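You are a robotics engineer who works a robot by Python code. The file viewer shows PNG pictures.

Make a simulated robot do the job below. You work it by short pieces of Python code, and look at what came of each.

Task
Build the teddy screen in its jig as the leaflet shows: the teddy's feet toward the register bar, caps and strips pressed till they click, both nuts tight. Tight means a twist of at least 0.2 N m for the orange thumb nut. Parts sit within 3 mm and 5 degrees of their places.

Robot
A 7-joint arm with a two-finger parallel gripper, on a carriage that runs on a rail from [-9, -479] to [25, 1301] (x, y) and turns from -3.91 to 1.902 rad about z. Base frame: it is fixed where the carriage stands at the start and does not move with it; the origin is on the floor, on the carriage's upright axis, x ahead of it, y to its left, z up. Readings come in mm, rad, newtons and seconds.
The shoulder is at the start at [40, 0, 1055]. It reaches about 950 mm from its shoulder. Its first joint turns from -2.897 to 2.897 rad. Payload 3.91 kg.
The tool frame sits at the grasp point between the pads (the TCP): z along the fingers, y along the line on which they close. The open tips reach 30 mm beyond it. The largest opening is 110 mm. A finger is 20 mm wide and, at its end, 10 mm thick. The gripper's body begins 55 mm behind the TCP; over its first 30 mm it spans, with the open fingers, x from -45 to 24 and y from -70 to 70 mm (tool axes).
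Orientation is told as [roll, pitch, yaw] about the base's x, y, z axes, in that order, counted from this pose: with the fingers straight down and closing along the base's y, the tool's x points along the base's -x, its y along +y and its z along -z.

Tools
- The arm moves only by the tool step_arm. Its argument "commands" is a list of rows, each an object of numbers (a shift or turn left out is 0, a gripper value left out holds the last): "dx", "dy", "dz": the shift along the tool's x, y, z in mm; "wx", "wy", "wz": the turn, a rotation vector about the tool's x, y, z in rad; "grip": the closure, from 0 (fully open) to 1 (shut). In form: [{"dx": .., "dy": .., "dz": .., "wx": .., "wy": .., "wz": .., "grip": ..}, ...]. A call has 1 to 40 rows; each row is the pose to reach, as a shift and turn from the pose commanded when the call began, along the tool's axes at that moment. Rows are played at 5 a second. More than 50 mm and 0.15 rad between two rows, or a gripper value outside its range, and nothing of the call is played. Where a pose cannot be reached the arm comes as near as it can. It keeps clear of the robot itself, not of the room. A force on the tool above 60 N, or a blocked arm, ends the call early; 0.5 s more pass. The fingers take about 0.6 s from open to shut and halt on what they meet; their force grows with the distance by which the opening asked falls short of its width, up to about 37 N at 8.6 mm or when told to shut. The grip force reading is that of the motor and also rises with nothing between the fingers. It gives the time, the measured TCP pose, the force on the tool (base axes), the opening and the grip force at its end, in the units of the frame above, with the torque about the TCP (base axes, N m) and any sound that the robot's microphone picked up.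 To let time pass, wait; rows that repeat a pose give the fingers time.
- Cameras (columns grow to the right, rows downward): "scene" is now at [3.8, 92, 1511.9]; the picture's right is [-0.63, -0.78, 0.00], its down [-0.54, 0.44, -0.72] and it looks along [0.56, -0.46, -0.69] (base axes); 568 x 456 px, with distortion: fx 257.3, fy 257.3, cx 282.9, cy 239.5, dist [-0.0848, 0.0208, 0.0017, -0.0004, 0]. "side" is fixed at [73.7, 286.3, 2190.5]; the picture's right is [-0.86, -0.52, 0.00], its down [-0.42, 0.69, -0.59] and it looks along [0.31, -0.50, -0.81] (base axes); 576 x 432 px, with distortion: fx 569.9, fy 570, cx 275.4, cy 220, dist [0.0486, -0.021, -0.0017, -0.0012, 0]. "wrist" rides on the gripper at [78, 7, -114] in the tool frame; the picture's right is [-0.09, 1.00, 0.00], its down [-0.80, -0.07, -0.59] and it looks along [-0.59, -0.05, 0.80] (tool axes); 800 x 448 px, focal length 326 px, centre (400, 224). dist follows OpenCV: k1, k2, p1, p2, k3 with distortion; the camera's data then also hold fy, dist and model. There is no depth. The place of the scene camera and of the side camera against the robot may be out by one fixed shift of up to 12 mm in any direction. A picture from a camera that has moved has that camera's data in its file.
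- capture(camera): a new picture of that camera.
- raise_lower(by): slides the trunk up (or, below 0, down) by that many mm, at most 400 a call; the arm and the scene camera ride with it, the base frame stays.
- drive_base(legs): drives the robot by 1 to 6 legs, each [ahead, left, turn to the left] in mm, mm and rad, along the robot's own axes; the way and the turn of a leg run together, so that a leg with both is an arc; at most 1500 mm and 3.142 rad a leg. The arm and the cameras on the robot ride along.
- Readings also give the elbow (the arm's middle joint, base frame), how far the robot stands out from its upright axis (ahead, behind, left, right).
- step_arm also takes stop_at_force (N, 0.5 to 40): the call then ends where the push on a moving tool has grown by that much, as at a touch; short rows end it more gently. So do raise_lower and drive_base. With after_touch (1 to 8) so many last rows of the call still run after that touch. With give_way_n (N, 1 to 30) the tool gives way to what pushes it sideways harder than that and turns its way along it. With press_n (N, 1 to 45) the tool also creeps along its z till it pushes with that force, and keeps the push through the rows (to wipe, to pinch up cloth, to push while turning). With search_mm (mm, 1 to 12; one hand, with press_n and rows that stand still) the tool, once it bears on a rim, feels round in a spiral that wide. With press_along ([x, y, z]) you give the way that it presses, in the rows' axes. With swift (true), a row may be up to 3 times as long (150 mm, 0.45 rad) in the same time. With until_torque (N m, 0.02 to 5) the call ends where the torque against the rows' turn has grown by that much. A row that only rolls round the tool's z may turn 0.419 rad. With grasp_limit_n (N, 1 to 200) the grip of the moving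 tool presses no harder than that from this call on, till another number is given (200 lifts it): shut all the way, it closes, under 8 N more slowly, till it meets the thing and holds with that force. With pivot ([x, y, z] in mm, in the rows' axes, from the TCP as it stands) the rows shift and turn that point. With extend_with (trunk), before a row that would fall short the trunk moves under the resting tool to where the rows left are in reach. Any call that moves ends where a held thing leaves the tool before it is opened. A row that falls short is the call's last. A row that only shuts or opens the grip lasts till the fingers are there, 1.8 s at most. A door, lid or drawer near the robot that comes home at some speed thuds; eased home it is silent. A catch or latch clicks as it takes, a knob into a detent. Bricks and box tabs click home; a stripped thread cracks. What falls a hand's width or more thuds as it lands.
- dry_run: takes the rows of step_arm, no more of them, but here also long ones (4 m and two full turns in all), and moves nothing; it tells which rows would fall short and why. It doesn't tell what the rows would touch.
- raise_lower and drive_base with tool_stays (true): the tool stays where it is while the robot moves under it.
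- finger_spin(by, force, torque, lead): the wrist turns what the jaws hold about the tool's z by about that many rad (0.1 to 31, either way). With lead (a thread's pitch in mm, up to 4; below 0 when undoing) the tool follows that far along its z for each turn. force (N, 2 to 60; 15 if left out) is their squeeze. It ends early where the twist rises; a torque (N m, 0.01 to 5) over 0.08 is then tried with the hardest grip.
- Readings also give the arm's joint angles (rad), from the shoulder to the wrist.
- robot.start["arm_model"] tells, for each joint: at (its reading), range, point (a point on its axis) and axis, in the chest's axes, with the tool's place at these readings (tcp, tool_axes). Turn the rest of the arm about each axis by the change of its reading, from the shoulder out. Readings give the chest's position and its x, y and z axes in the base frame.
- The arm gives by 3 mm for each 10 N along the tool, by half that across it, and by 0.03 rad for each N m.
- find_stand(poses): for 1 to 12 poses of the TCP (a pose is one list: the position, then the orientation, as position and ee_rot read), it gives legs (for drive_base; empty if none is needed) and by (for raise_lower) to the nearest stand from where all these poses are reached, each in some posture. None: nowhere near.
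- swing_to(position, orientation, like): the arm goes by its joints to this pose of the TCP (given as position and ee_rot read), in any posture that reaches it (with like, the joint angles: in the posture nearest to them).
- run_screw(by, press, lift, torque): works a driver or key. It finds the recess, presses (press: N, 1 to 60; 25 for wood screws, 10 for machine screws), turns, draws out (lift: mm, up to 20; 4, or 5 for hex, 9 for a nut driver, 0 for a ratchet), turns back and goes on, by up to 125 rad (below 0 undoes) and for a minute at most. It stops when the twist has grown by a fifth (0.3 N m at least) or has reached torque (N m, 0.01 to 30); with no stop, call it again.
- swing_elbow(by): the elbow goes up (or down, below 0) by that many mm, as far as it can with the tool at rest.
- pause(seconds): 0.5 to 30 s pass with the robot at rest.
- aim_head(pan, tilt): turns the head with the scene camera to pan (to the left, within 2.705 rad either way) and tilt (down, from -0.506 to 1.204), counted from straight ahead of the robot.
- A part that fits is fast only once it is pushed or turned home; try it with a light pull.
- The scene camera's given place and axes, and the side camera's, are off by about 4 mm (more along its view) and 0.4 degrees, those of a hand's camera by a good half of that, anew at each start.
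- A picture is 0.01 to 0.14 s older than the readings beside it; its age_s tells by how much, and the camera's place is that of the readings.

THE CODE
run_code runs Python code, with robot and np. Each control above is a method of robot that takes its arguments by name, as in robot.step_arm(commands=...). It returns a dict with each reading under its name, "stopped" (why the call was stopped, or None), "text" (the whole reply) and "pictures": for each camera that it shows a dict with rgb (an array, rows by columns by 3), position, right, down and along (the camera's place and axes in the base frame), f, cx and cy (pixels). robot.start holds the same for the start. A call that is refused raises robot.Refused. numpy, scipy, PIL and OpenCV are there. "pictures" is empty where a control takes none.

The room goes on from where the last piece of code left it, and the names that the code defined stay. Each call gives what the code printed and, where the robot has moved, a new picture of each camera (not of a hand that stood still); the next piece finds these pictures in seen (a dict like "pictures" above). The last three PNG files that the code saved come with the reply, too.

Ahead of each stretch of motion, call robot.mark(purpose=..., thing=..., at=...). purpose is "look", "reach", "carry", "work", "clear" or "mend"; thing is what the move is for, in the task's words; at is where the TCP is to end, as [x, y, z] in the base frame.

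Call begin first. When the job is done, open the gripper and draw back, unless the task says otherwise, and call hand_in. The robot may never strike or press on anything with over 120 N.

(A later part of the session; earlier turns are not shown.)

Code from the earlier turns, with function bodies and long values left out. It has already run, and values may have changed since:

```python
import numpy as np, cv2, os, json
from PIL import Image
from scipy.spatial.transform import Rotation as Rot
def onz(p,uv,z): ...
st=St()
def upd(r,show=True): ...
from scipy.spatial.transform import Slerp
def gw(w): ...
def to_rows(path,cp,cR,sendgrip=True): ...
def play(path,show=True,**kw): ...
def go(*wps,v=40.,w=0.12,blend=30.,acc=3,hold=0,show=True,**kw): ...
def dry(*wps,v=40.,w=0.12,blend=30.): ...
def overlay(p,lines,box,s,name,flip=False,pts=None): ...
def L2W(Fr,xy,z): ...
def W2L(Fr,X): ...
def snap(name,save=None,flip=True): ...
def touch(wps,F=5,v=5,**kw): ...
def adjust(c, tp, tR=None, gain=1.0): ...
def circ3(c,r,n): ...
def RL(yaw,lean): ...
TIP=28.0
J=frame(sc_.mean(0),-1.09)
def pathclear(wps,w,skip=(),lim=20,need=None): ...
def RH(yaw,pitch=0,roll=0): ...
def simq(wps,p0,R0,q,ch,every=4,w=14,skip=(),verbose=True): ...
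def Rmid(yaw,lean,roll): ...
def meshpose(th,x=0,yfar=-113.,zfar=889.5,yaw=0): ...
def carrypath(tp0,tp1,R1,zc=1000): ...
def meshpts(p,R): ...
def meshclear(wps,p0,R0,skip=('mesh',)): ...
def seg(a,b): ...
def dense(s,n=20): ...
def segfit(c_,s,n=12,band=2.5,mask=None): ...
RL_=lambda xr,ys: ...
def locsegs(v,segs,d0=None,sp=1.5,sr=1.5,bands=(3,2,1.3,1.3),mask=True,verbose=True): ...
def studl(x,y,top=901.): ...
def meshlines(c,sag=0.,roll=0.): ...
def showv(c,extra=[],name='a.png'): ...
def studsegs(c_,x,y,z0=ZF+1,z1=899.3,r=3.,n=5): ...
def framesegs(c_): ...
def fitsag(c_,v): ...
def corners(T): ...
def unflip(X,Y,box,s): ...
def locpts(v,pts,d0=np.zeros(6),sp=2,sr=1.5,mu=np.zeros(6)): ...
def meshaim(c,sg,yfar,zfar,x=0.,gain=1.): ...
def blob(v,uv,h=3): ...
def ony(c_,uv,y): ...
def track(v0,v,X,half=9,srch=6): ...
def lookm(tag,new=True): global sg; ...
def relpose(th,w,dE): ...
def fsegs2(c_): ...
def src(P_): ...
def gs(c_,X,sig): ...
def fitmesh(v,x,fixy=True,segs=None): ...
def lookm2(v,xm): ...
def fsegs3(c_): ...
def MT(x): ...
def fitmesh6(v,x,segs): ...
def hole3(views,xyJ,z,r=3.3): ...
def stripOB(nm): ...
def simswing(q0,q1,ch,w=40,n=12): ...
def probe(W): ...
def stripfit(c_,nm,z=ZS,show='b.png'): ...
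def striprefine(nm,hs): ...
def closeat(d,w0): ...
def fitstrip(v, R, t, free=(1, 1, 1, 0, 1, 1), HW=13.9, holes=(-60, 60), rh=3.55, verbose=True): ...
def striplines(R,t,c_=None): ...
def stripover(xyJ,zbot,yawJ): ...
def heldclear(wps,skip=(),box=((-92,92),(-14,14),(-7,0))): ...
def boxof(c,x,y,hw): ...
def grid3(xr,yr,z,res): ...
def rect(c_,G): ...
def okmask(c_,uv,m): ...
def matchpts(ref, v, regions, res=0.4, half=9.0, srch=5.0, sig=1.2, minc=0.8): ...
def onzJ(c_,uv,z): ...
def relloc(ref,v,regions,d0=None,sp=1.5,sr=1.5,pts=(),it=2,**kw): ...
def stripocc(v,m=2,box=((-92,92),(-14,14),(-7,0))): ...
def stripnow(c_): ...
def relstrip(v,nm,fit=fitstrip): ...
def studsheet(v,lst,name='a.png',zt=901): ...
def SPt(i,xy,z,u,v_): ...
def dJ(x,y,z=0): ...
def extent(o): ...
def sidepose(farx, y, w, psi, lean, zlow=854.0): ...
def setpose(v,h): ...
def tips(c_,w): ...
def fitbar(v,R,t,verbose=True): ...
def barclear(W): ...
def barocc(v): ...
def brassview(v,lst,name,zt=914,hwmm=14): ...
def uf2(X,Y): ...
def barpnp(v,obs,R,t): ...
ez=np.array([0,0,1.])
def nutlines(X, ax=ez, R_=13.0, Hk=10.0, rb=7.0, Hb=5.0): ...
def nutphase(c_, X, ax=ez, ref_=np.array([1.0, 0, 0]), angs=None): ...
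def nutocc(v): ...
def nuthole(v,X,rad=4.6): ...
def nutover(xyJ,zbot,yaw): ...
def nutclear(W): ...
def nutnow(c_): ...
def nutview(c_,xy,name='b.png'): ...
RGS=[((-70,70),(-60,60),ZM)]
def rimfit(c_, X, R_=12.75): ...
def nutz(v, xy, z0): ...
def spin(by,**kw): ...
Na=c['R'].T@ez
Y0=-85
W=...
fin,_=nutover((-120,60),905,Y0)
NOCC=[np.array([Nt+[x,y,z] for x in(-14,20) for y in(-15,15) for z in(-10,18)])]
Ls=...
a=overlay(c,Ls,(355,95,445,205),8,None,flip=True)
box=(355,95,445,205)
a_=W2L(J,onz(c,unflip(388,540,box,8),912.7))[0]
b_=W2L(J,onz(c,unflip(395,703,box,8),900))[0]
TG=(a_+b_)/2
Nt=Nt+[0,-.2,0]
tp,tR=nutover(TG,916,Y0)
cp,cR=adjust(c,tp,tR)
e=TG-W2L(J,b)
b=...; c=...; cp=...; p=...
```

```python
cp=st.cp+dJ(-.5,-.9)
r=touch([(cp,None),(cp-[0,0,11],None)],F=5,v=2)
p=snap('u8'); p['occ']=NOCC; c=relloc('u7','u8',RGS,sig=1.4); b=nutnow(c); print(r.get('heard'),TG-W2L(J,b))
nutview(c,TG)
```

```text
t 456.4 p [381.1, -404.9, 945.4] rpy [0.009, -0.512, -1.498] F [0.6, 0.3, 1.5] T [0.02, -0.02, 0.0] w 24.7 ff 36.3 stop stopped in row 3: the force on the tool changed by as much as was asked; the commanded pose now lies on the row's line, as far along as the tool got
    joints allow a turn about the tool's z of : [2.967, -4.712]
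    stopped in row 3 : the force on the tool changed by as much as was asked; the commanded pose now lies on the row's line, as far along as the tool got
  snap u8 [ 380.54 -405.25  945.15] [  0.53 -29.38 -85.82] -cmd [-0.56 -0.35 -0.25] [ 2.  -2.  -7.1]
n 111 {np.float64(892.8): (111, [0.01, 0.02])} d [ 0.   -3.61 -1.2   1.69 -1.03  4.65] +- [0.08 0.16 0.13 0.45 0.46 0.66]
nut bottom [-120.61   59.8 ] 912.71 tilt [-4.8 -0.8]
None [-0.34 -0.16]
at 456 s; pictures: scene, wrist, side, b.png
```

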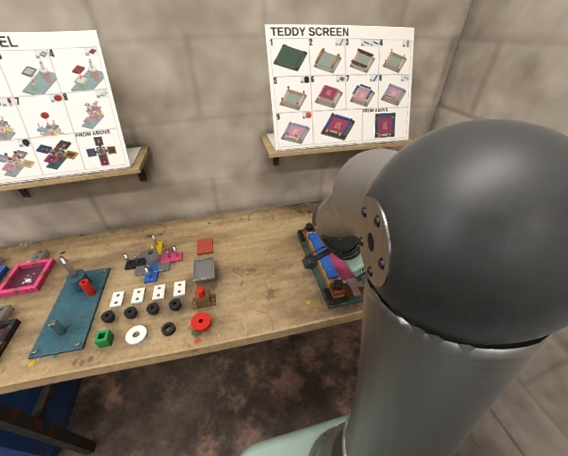

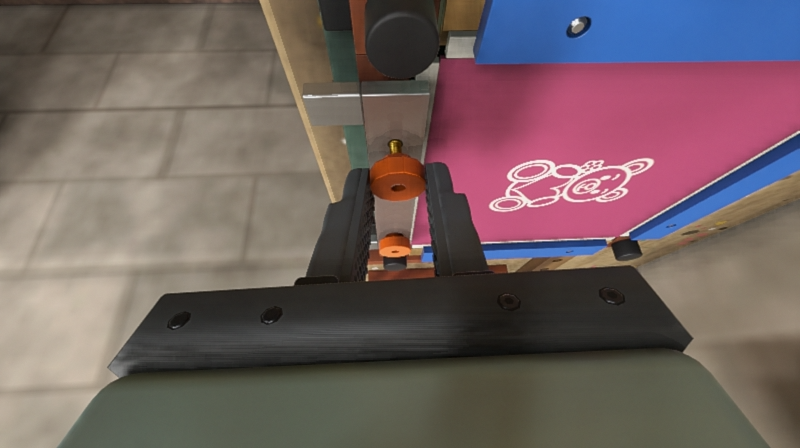

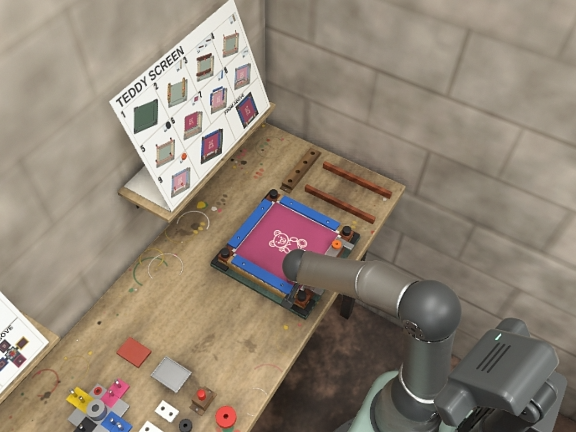

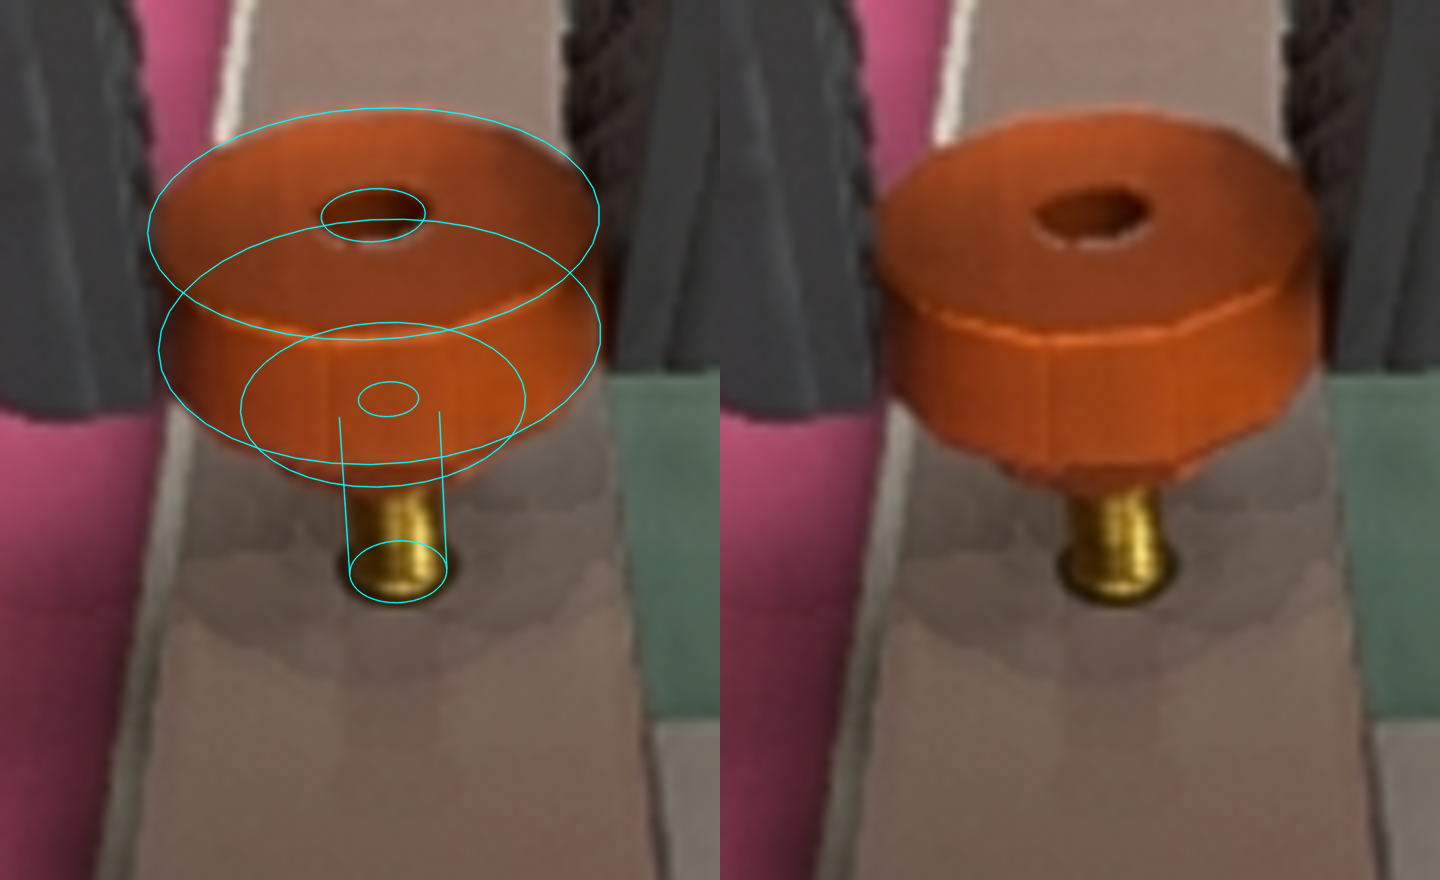

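```python
rows=to_rows([(st.cp,st.cR,1.0)]*3,st.cp,st.cR)
r=robot.step_arm(commands=rows,press_n=6,press_along=(st.cR.T@np.array([0,0,-1.])).tolist(),search_mm=2); upd(r); print(r['text'][r['text'].find('head pan'):])
st.cp=st.p.copy(); st.cR=st.R.copy()
p=snap('u9','a.png'); p['occ']=NOCC; c=relloc('u8','u9',RGS,sig=1.4); b=nutnow(c); print(r.get('heard'),TG-W2L(J,b))
nutview(c,TG)
```

```text
t 459.9 p [380.2, -406.1, 936.2] rpy [0.007, -0.512, -1.496] F [0.5, -0.6, -0.4] T [-0.04, 0.02, 0.02] w 24.7 ff 36.7 stop stopped in row 3: it sank and bears again, or is held from two sides; the commanded pose is now the measured one
    mean force : [0.28, -0.36, 4.05]
    joints allow a turn about the tool's z of : [2.967, -4.712]
    the tool went since the first touch : [-0.4, -1.5, -7.9]
    stopped in row 3 : it sank and bears again, or is held from two sides; the commanded pose is now the measured one
head pan, tilt: [-0.248, 0.721]
stopped in row 3: it sank and bears again, or is held from two sides; the commanded pose is now the measured one
  snap u9 [ 380.39 -406.64  936.77] [  0.4  -29.4  -85.69] -cmd [ 0.19 -0.54  0.57] [-1.1  0.   0.4]
n 108 {np.float64(892.8): (108, [0.02, 0.03])} d [-0.07 -4.15 -0.82  1.4  -0.87  3.31] +- [0.08 0.17 0.12 0.46 0.47 0.73]
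nut bottom [-120.87   57.84] 904.7 tilt [-2.6 -0. ]
None [-0.08  1.8 ]
at 460 s; pictures: scene, wrist, side, a.png, b.png
```

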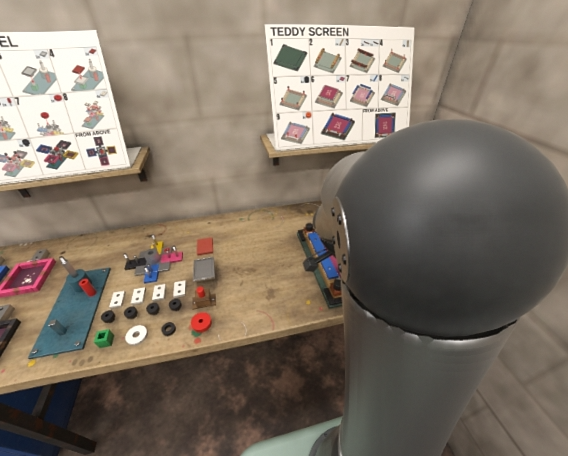

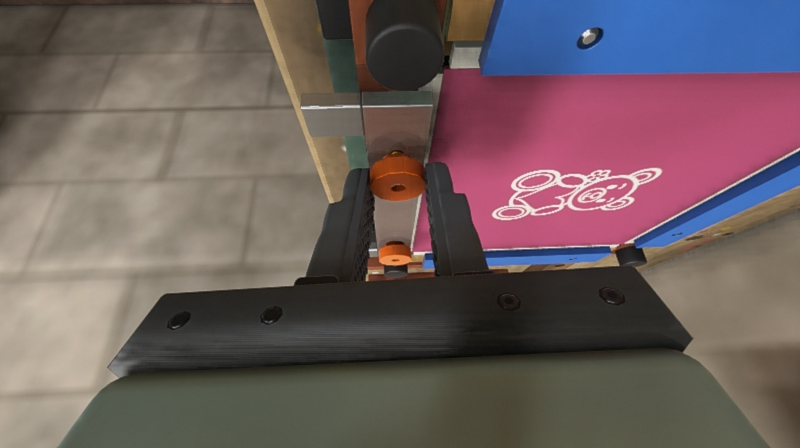

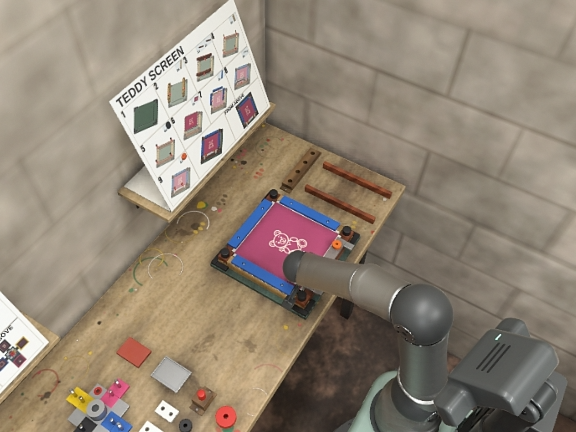

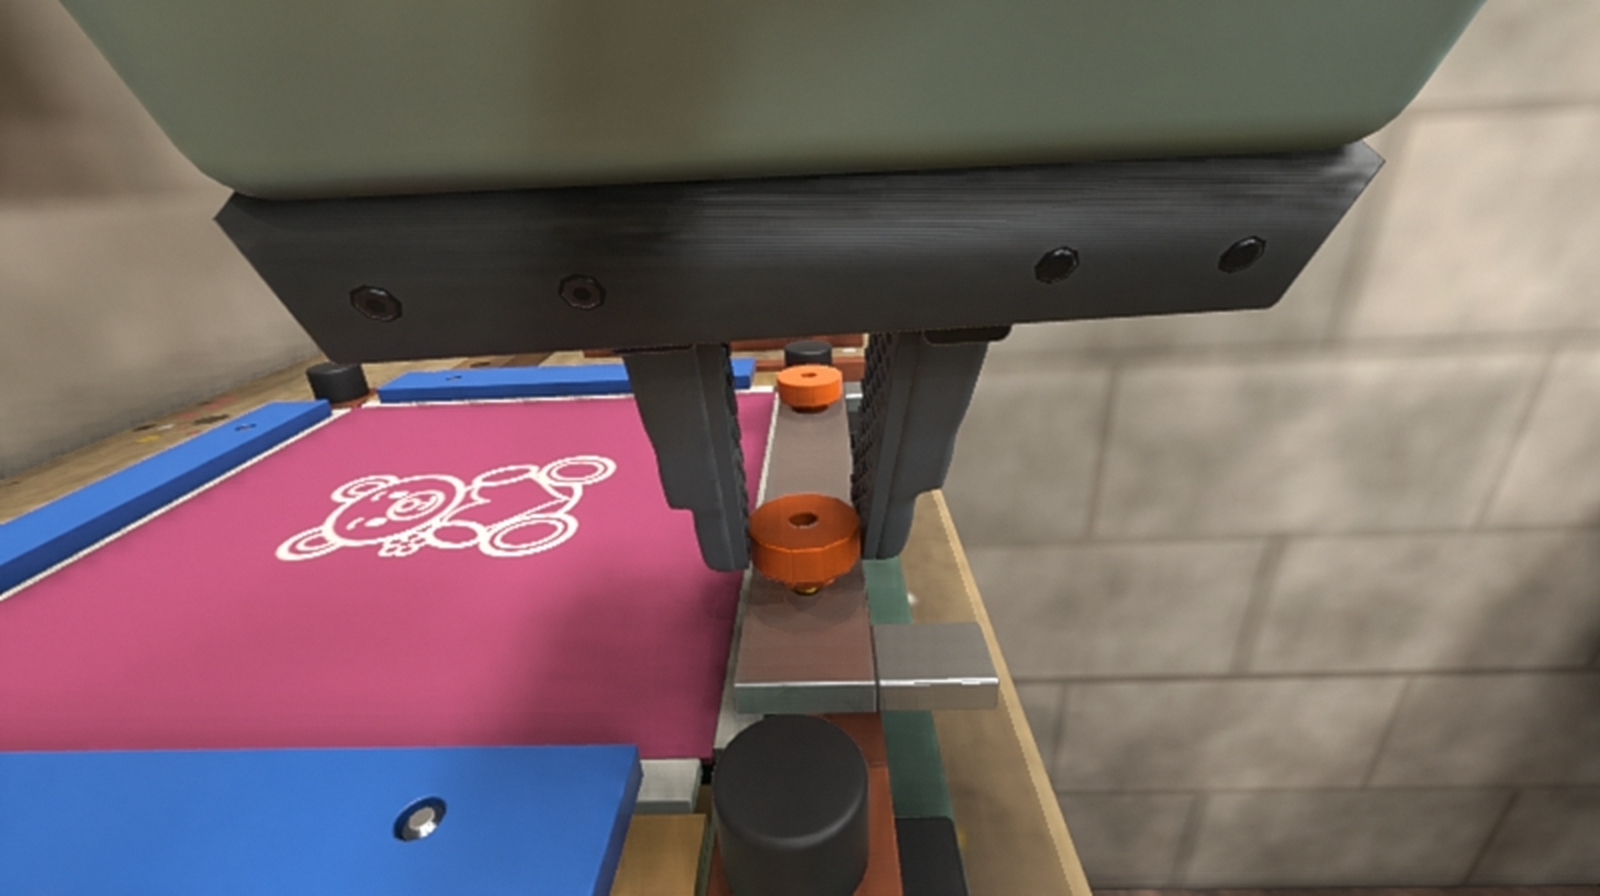

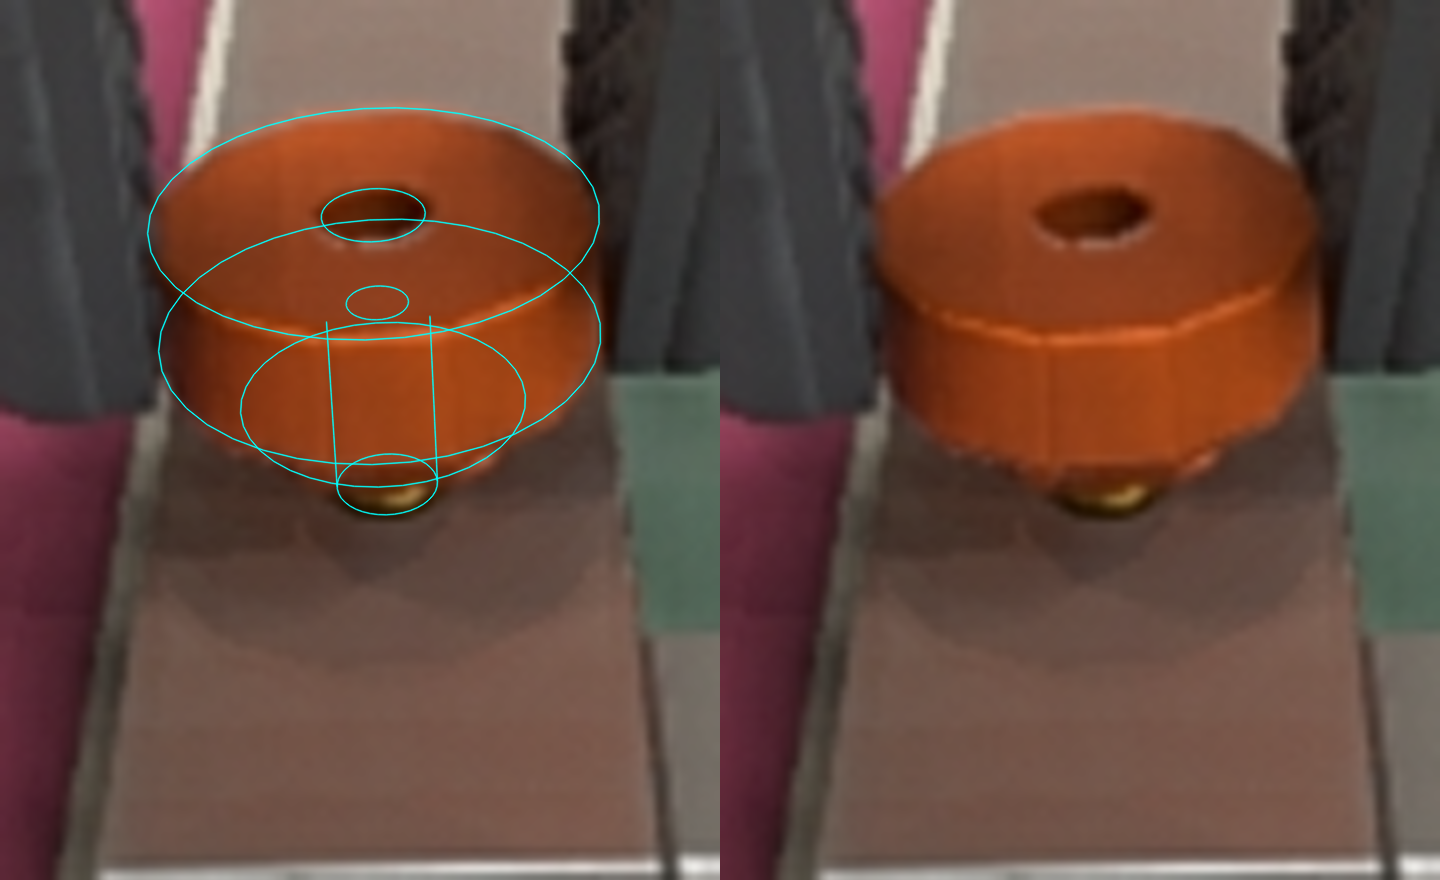

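```python
STUD=np.array([-120.9,59.])
Rv=RL(Y0,0); tp=L2W(J,STUD,908.2+TIP); cpv=tp-np.array([0,-2.6,-1.4])
wps=[]
for k in (1,2,3):
    Rk=Slerp([0,1],Rot.from_matrix(np.array([st.cR,Rv])))(k/3).as_matrix(); piv=np.array([1.5,0,24.])
    a_=st.cp+st.cR@piv; b_=cpv+Rv@piv; wps.append((a_+(b_-a_)*k/3-Rk@piv+[0,0,1.0*(k<3)],Rk,gw(37)))
pathclear(wps,37,lim=30,skip=('studs',)); dry(*wps)
robot.mark(purpose='reach',thing='orange thumb nut',at=tp.round(1).tolist())
play([(st.cp,st.cR,gw(31)),(st.cp,st.cR,gw(37))],show=False)
r=go(*wps,v=20,w=.09,blend=3,acc=2,hold=1)
p=snap('u10','a.png'); p['occ']=[]
c=relloc('u9','u10',RGS,d0=[0,-2.6,-1.4,0,0,3],sp=2,sr=2,sig=1.6)
X,rr=nuthole('u10',L2W(J,STUD,917.6)); nt=c['R'].T@(X-c['t']); print(W2L(J,X),rr,'in tool',nt)
print('tips z',(c['t']+c['R']@[0,0,TIP])[2],'tilt',c['R'][:2,2]*1e3)
overlay(c,nutlines(X,Hk=8,Hb=4.8,rb=8.5)+[np.array([c['t']+c['R']@[0,0,z] for z in(15,28)])],(330,140,470,240),8,'b.png',flip=True);
```

```text
clear: [(8, ('fing', 'bar')), (13, ('fing', 'frame'))] q[-0.66, 0.24, -1.22, 2.13, 0.28, 0.95, 0.76] e0.0 reach425
7 every row is in reach
t 462.5 p [381.4, -415.5, 938.1] rpy [0.003, 0.0, -1.484] F [-0.4, -0.4, 0.6] T [0.01, -0.01, 0.01] w 36.7 ff 0.0 stop None
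    joints allow a turn about the tool's z of : [3.142, -4.014]
   meas-cmd [ 0.52 -0.85  0.5 ] [0.0003, -0.003, -0.0005] q [-0.55, 0.187, -1.08, 2.128, 0.208, 0.932, 0.834] elbow [130.2, -233.4, 1327.8] chest [-5.1, -250.5, 957.5]
  snap u10 [ 381.43 -415.15  937.8 ] [  0.16  -0.01 -85.03] -cmd [ 0.55 -0.49  0.2 ] [ 0.2 -2.8 -0.6]
n 40 {np.float64(892.8): (40, [0.03, 0.04])} d [-0.25 -2.33 -1.4  -0.09 -1.31  2.63] +- [0.18 0.33 0.47 1.72 1.73 1.29]
[-121.21   59.27] 3.2899852433593764 in tool [ 0.56 -0.64 18.8 ]
tips z 908.3980009392596 tilt [4.13 0.08]
at 463 s; pictures: scene, wrist, side, a.png, b.png
```

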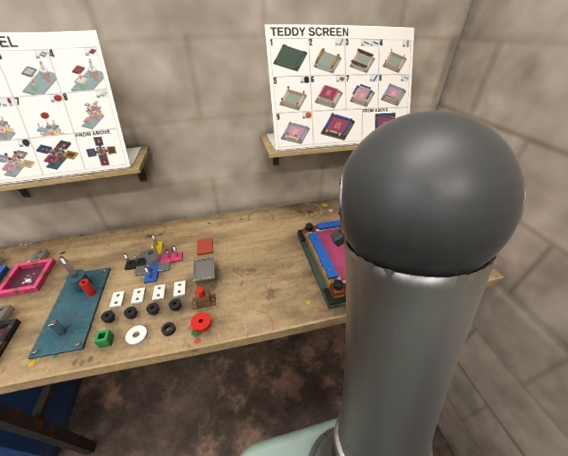

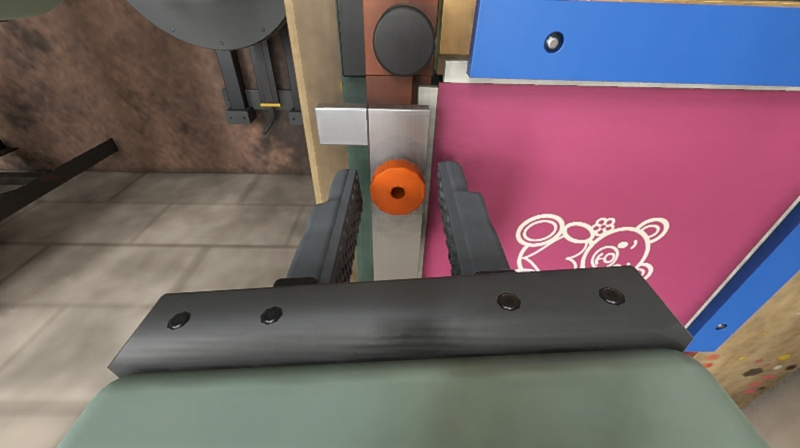

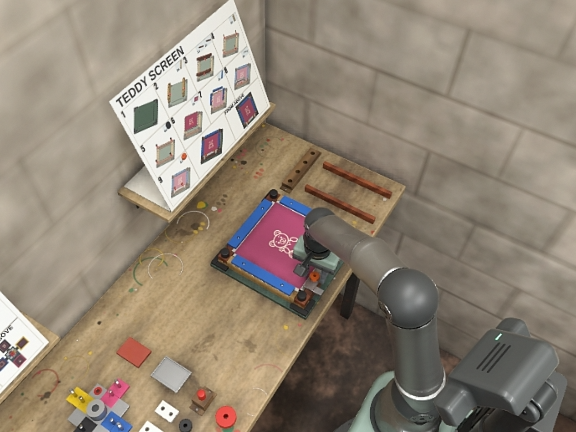

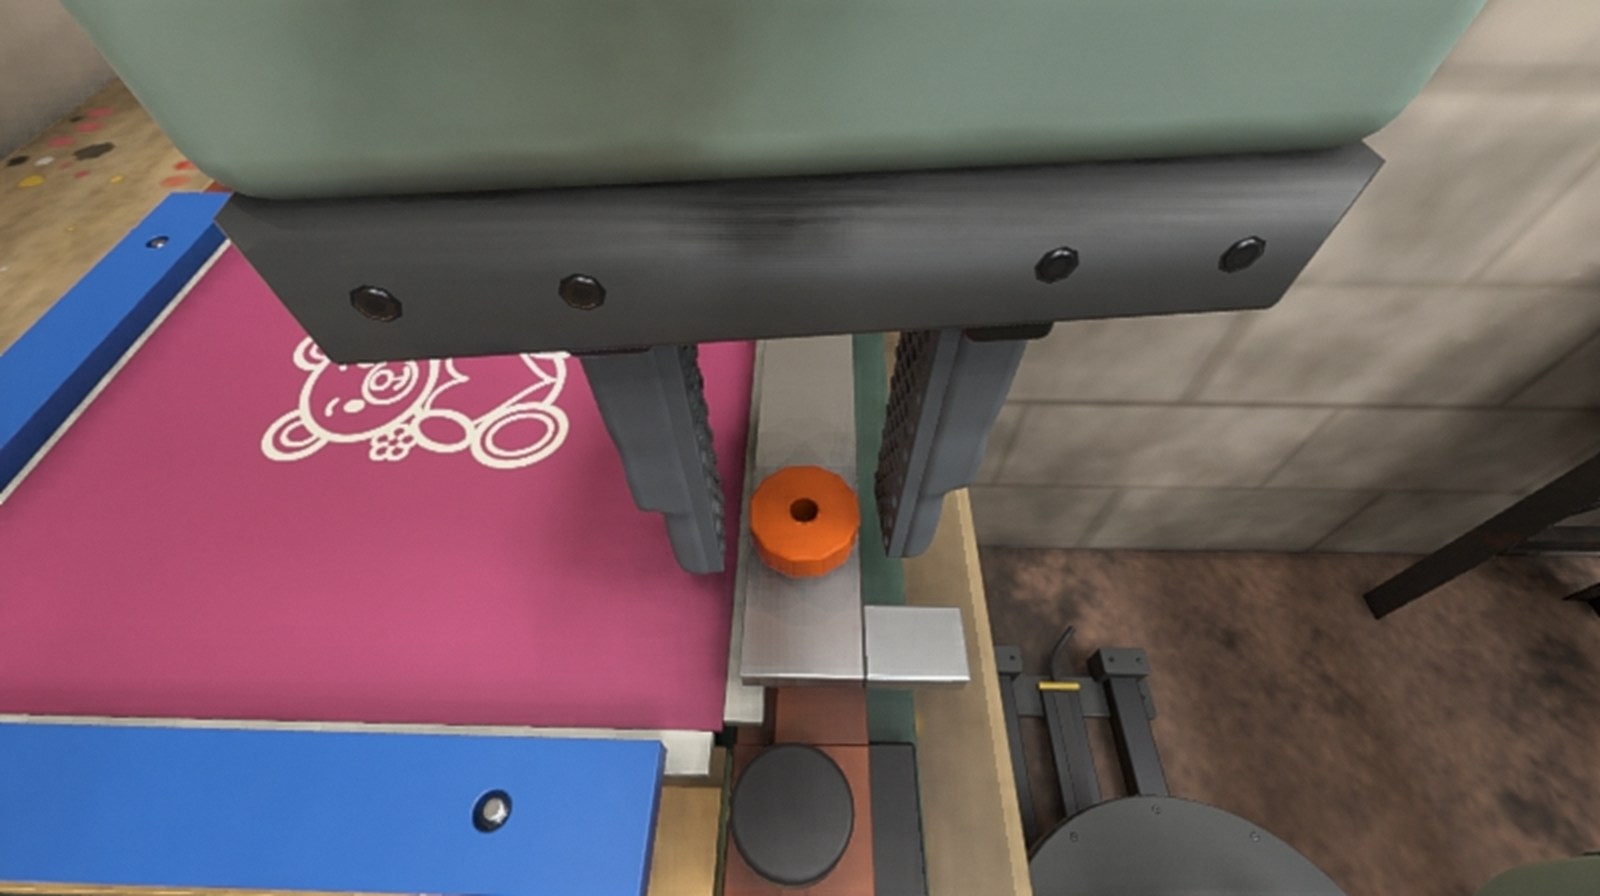

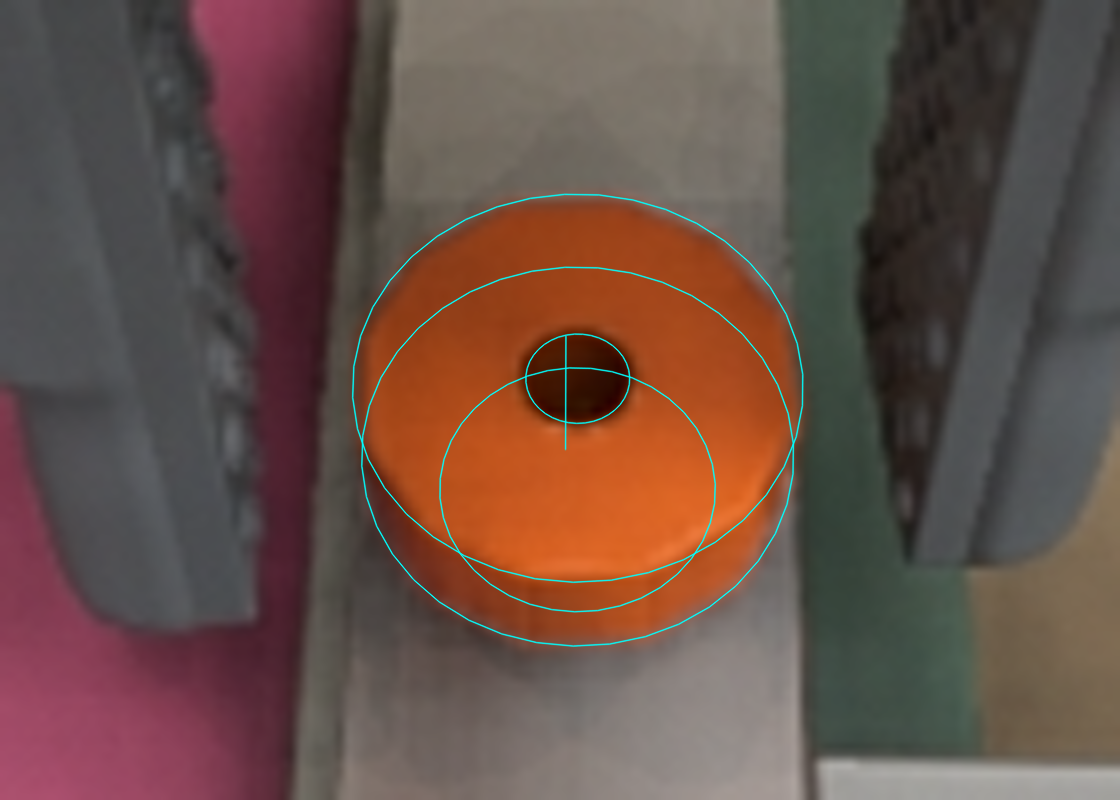

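```python
robot.mark(purpose='work',thing='orange thumb nut',at=(st.cp-[0,0,4.3]).round(1).tolist())
cp=st.cp+st.cR@np.array([.3,-.4,0])
r=play([(cp,st.cR,gw(33))],show=False)
r=spin(31,force=15,torque=.3,lead=1.)
p=snap('u11','a.png'); p['occ']=[]
```

```text
t 522.2 p [380.6, -414.3, 935.6] rpy [-0.01, 0.011, 2.007] F [0.4, 0.0, 0.5] T [-0.01, -0.02, 0.01] w 40.2 ff 0.0 stop None
    mean force : [0.2, 0.1, 0.22]
    fingers rolled : 18.5
    strokes : 7
head pan, tilt: [-0.248, 0.721]
fingers rolled: 18.5
strokes: 7
q [-0.799, 0.77, -1.682, 2.14, 0.831, 1.234, 3.012]
  snap u11 [ 380.66 -414.77  936.3 ] [ -0.55   0.66 114.98] -cmd [ 0.06 -0.47  0.7 ] [-0.7  0.2 -0.2]
at 522 s; pictures: scene, wrist, side, a.png
```

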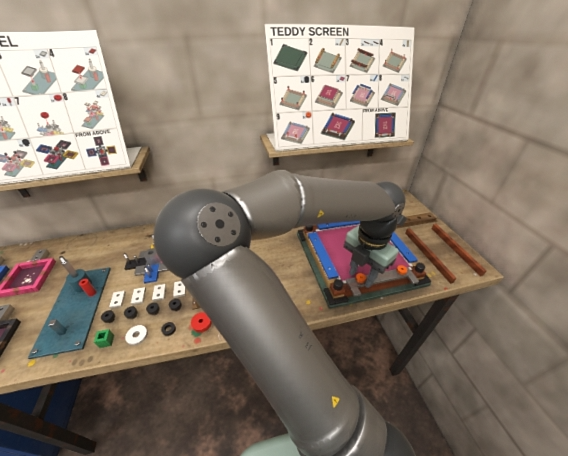

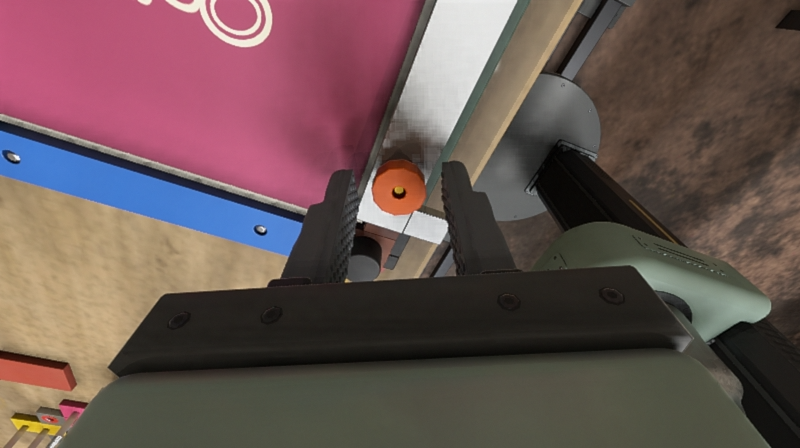

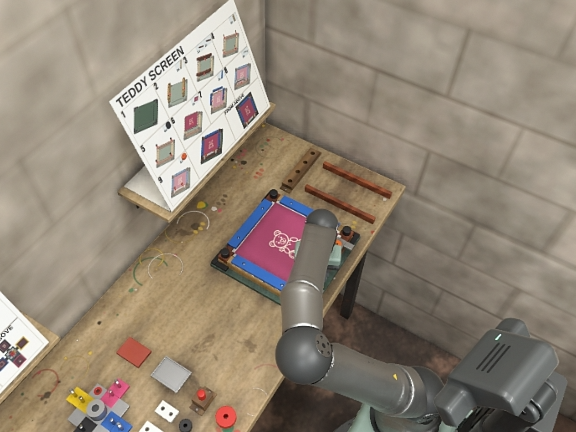

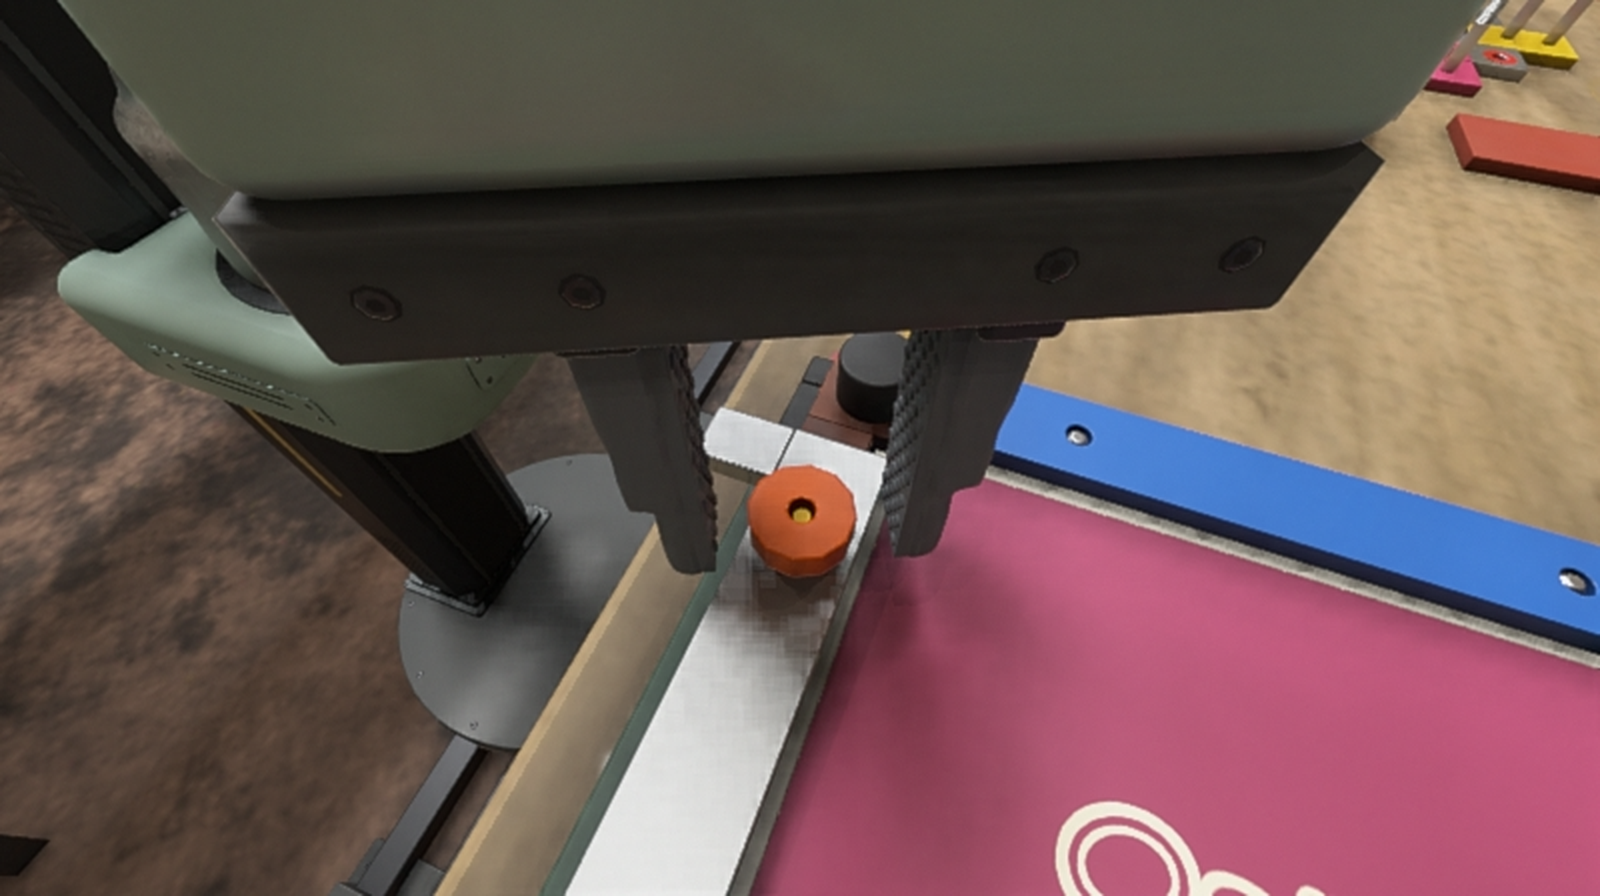

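```python
angs=-np.array([.2,.55,.95,1.35,1.75,2.15,2.55,2.85,3.0])
r=robot.step_arm(commands=[{'wz':float(a)} for a in angs]); upd(r); st.cp=st.p.copy(); st.cR=st.R.copy(); print(r['joint angles'])
p=snap('u12','a.png'); p['occ']=[]
c=relloc('u10','u12',RGS,sp=2,sr=2,sig=1.6)
X,rr=nuthole('u12',L2W(J,STUD,914.7)); nt=c['R'].T@(X-c['t']); print(W2L(J,X),rr,'in tool',nt,nutz('u12',np.array([-121.21,59.27]),914.7))
print('tips z',(c['t']+c['R']@[0,0,TIP])[2],'tilt',c['R'][:2,2]*1e3)
```

```text
t 524.4 p [380.6, -417.0, 936.8] rpy [0.016, -0.009, -1.273] F [-0.1, 0.1, 0.3] T [-0.01, -0.05, 0.0] w 40.2 ff 0.1 stop None
    joints allow a turn about the tool's z of : [3.316, -3.665]
[-0.557, 0.182, -1.089, 2.14, 0.209, 0.911, 0.62]
  snap u12 [ 381.12 -416.55  936.55] [  0.83  -0.54 -72.99] -cmd [ 0.52  0.45 -0.25] [-1.   1.4 -1. ]
n 8 {np.float64(892.8): (8, [0.11, 0.79])} d [-0.06 -1.57 -1.85 -0.13 -1.14  2.81] +- [1.11 0.86 1.22 2.   1.97 1.98]
[-120.94   59.19] 3.332136604025097 in tool [ 1.28 -0.2  19.99] (np.float64(914.93), array([0.24, 0.06]))
tips z 906.7065239069333 tilt [17.71 -4.96]
at 524 s; pictures: scene, wrist, side, a.png
```

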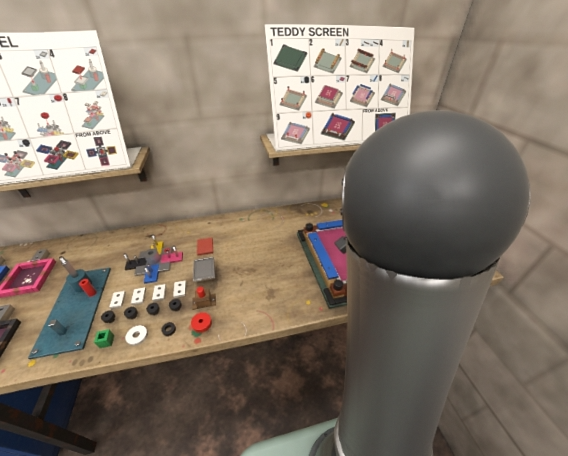

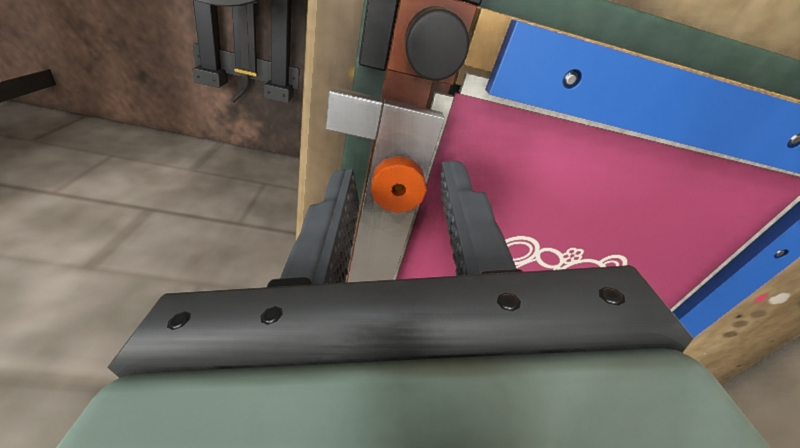

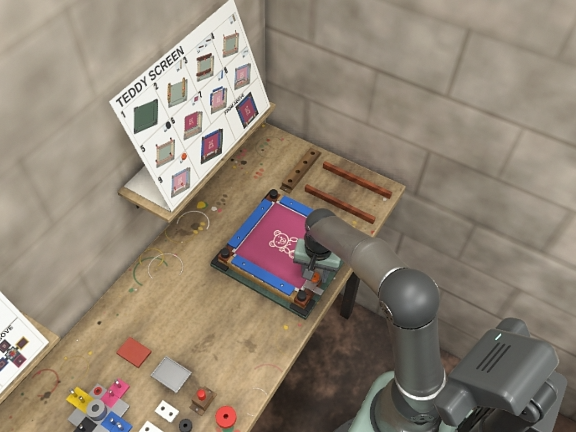

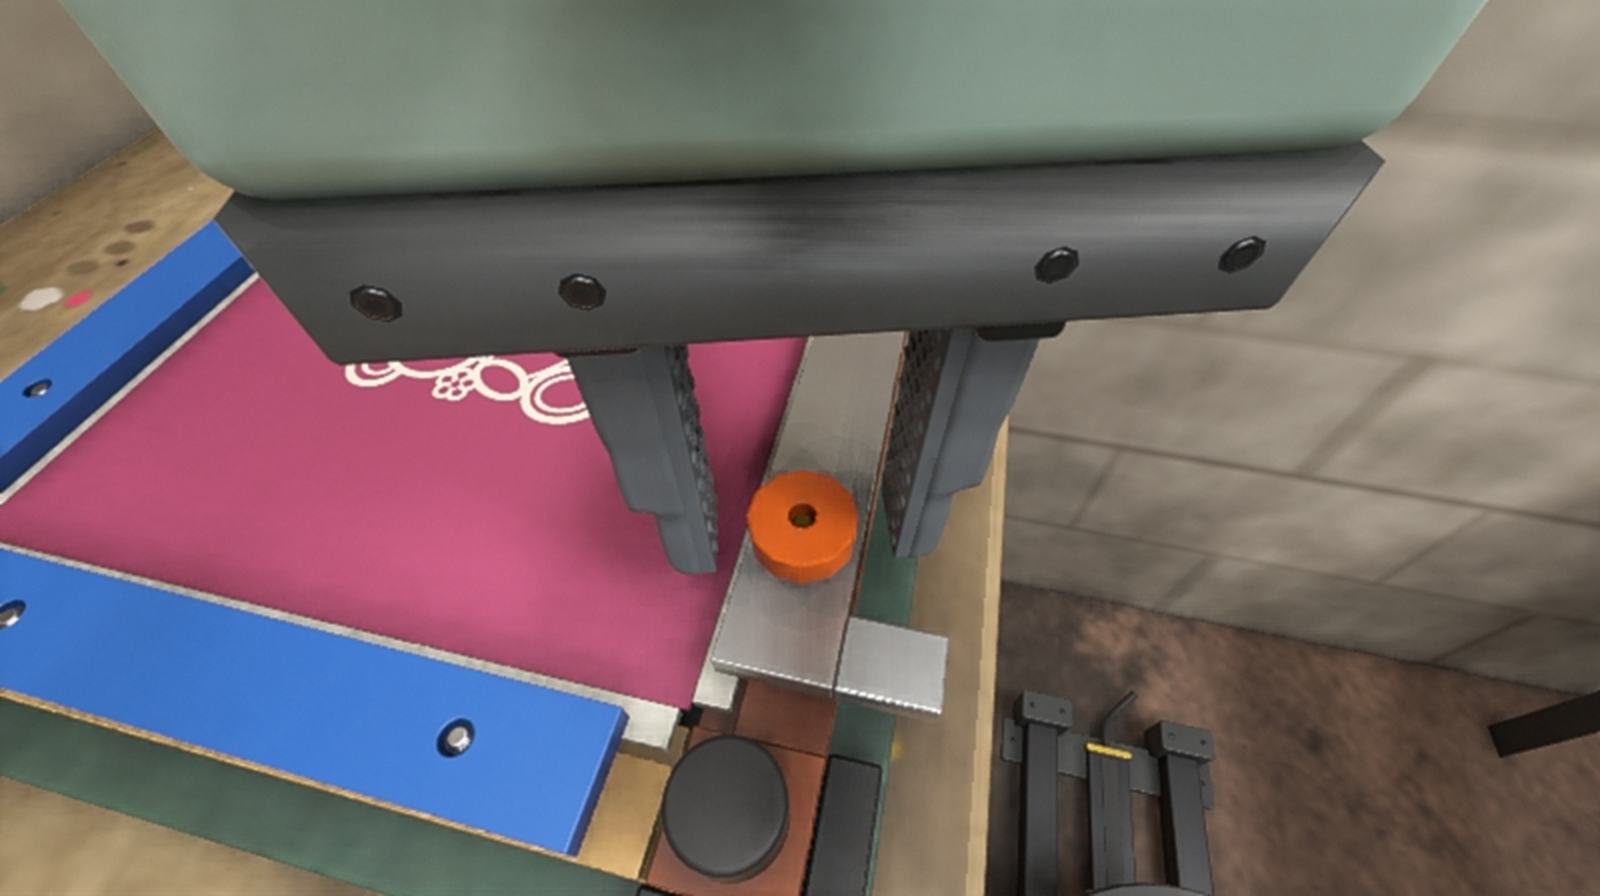

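```python
zc=st.R[:,2]; rv=np.cross(zc,[0,0,-1.])*.8; Rn=Rot.from_rotvec(rv).as_matrix()@st.R
tipnow=st.p+st.R@np.array([0,0,22.]); cp=tipnow+st.R@np.array([.9,-.15,.9])-Rn@np.array([0,0,22.])
r=play([(cp,Rn,gw(33))],show=False)
r=spin(12.5,force=15,torque=.3,lead=1.)
p=snap('u13','a.png'); p['occ']=[]
```

```text
t 563.7 p [380.4, -414.3, 935.9] rpy [-0.004, -0.001, 2.416] F [-1.4, -0.1, 0.5] T [-0.01, 0.01, -0.02] w 39.0 ff 0.1 stop the twist at the wrist rose to the torque asked for
    mean force : [-0.19, 0.09, 0.06]
    fingers rolled : 8.796
    strokes : 5
head pan, tilt: [-0.248, 0.721]
fingers rolled: 8.796
strokes: 5
stopped: the twist at the wrist rose to the torque asked for
q [-0.801, 0.623, -1.59, 2.133, 0.702, 1.138, 2.728]
  snap u13 [ 380.52 -414.84  935.85] [ -0.23  -0.09 138.39] -cmd [ 0.12 -0.54 -0.05] [ 0.4  0.5 -0.7]
at 564 s; pictures: scene, wrist, side, a.png
```

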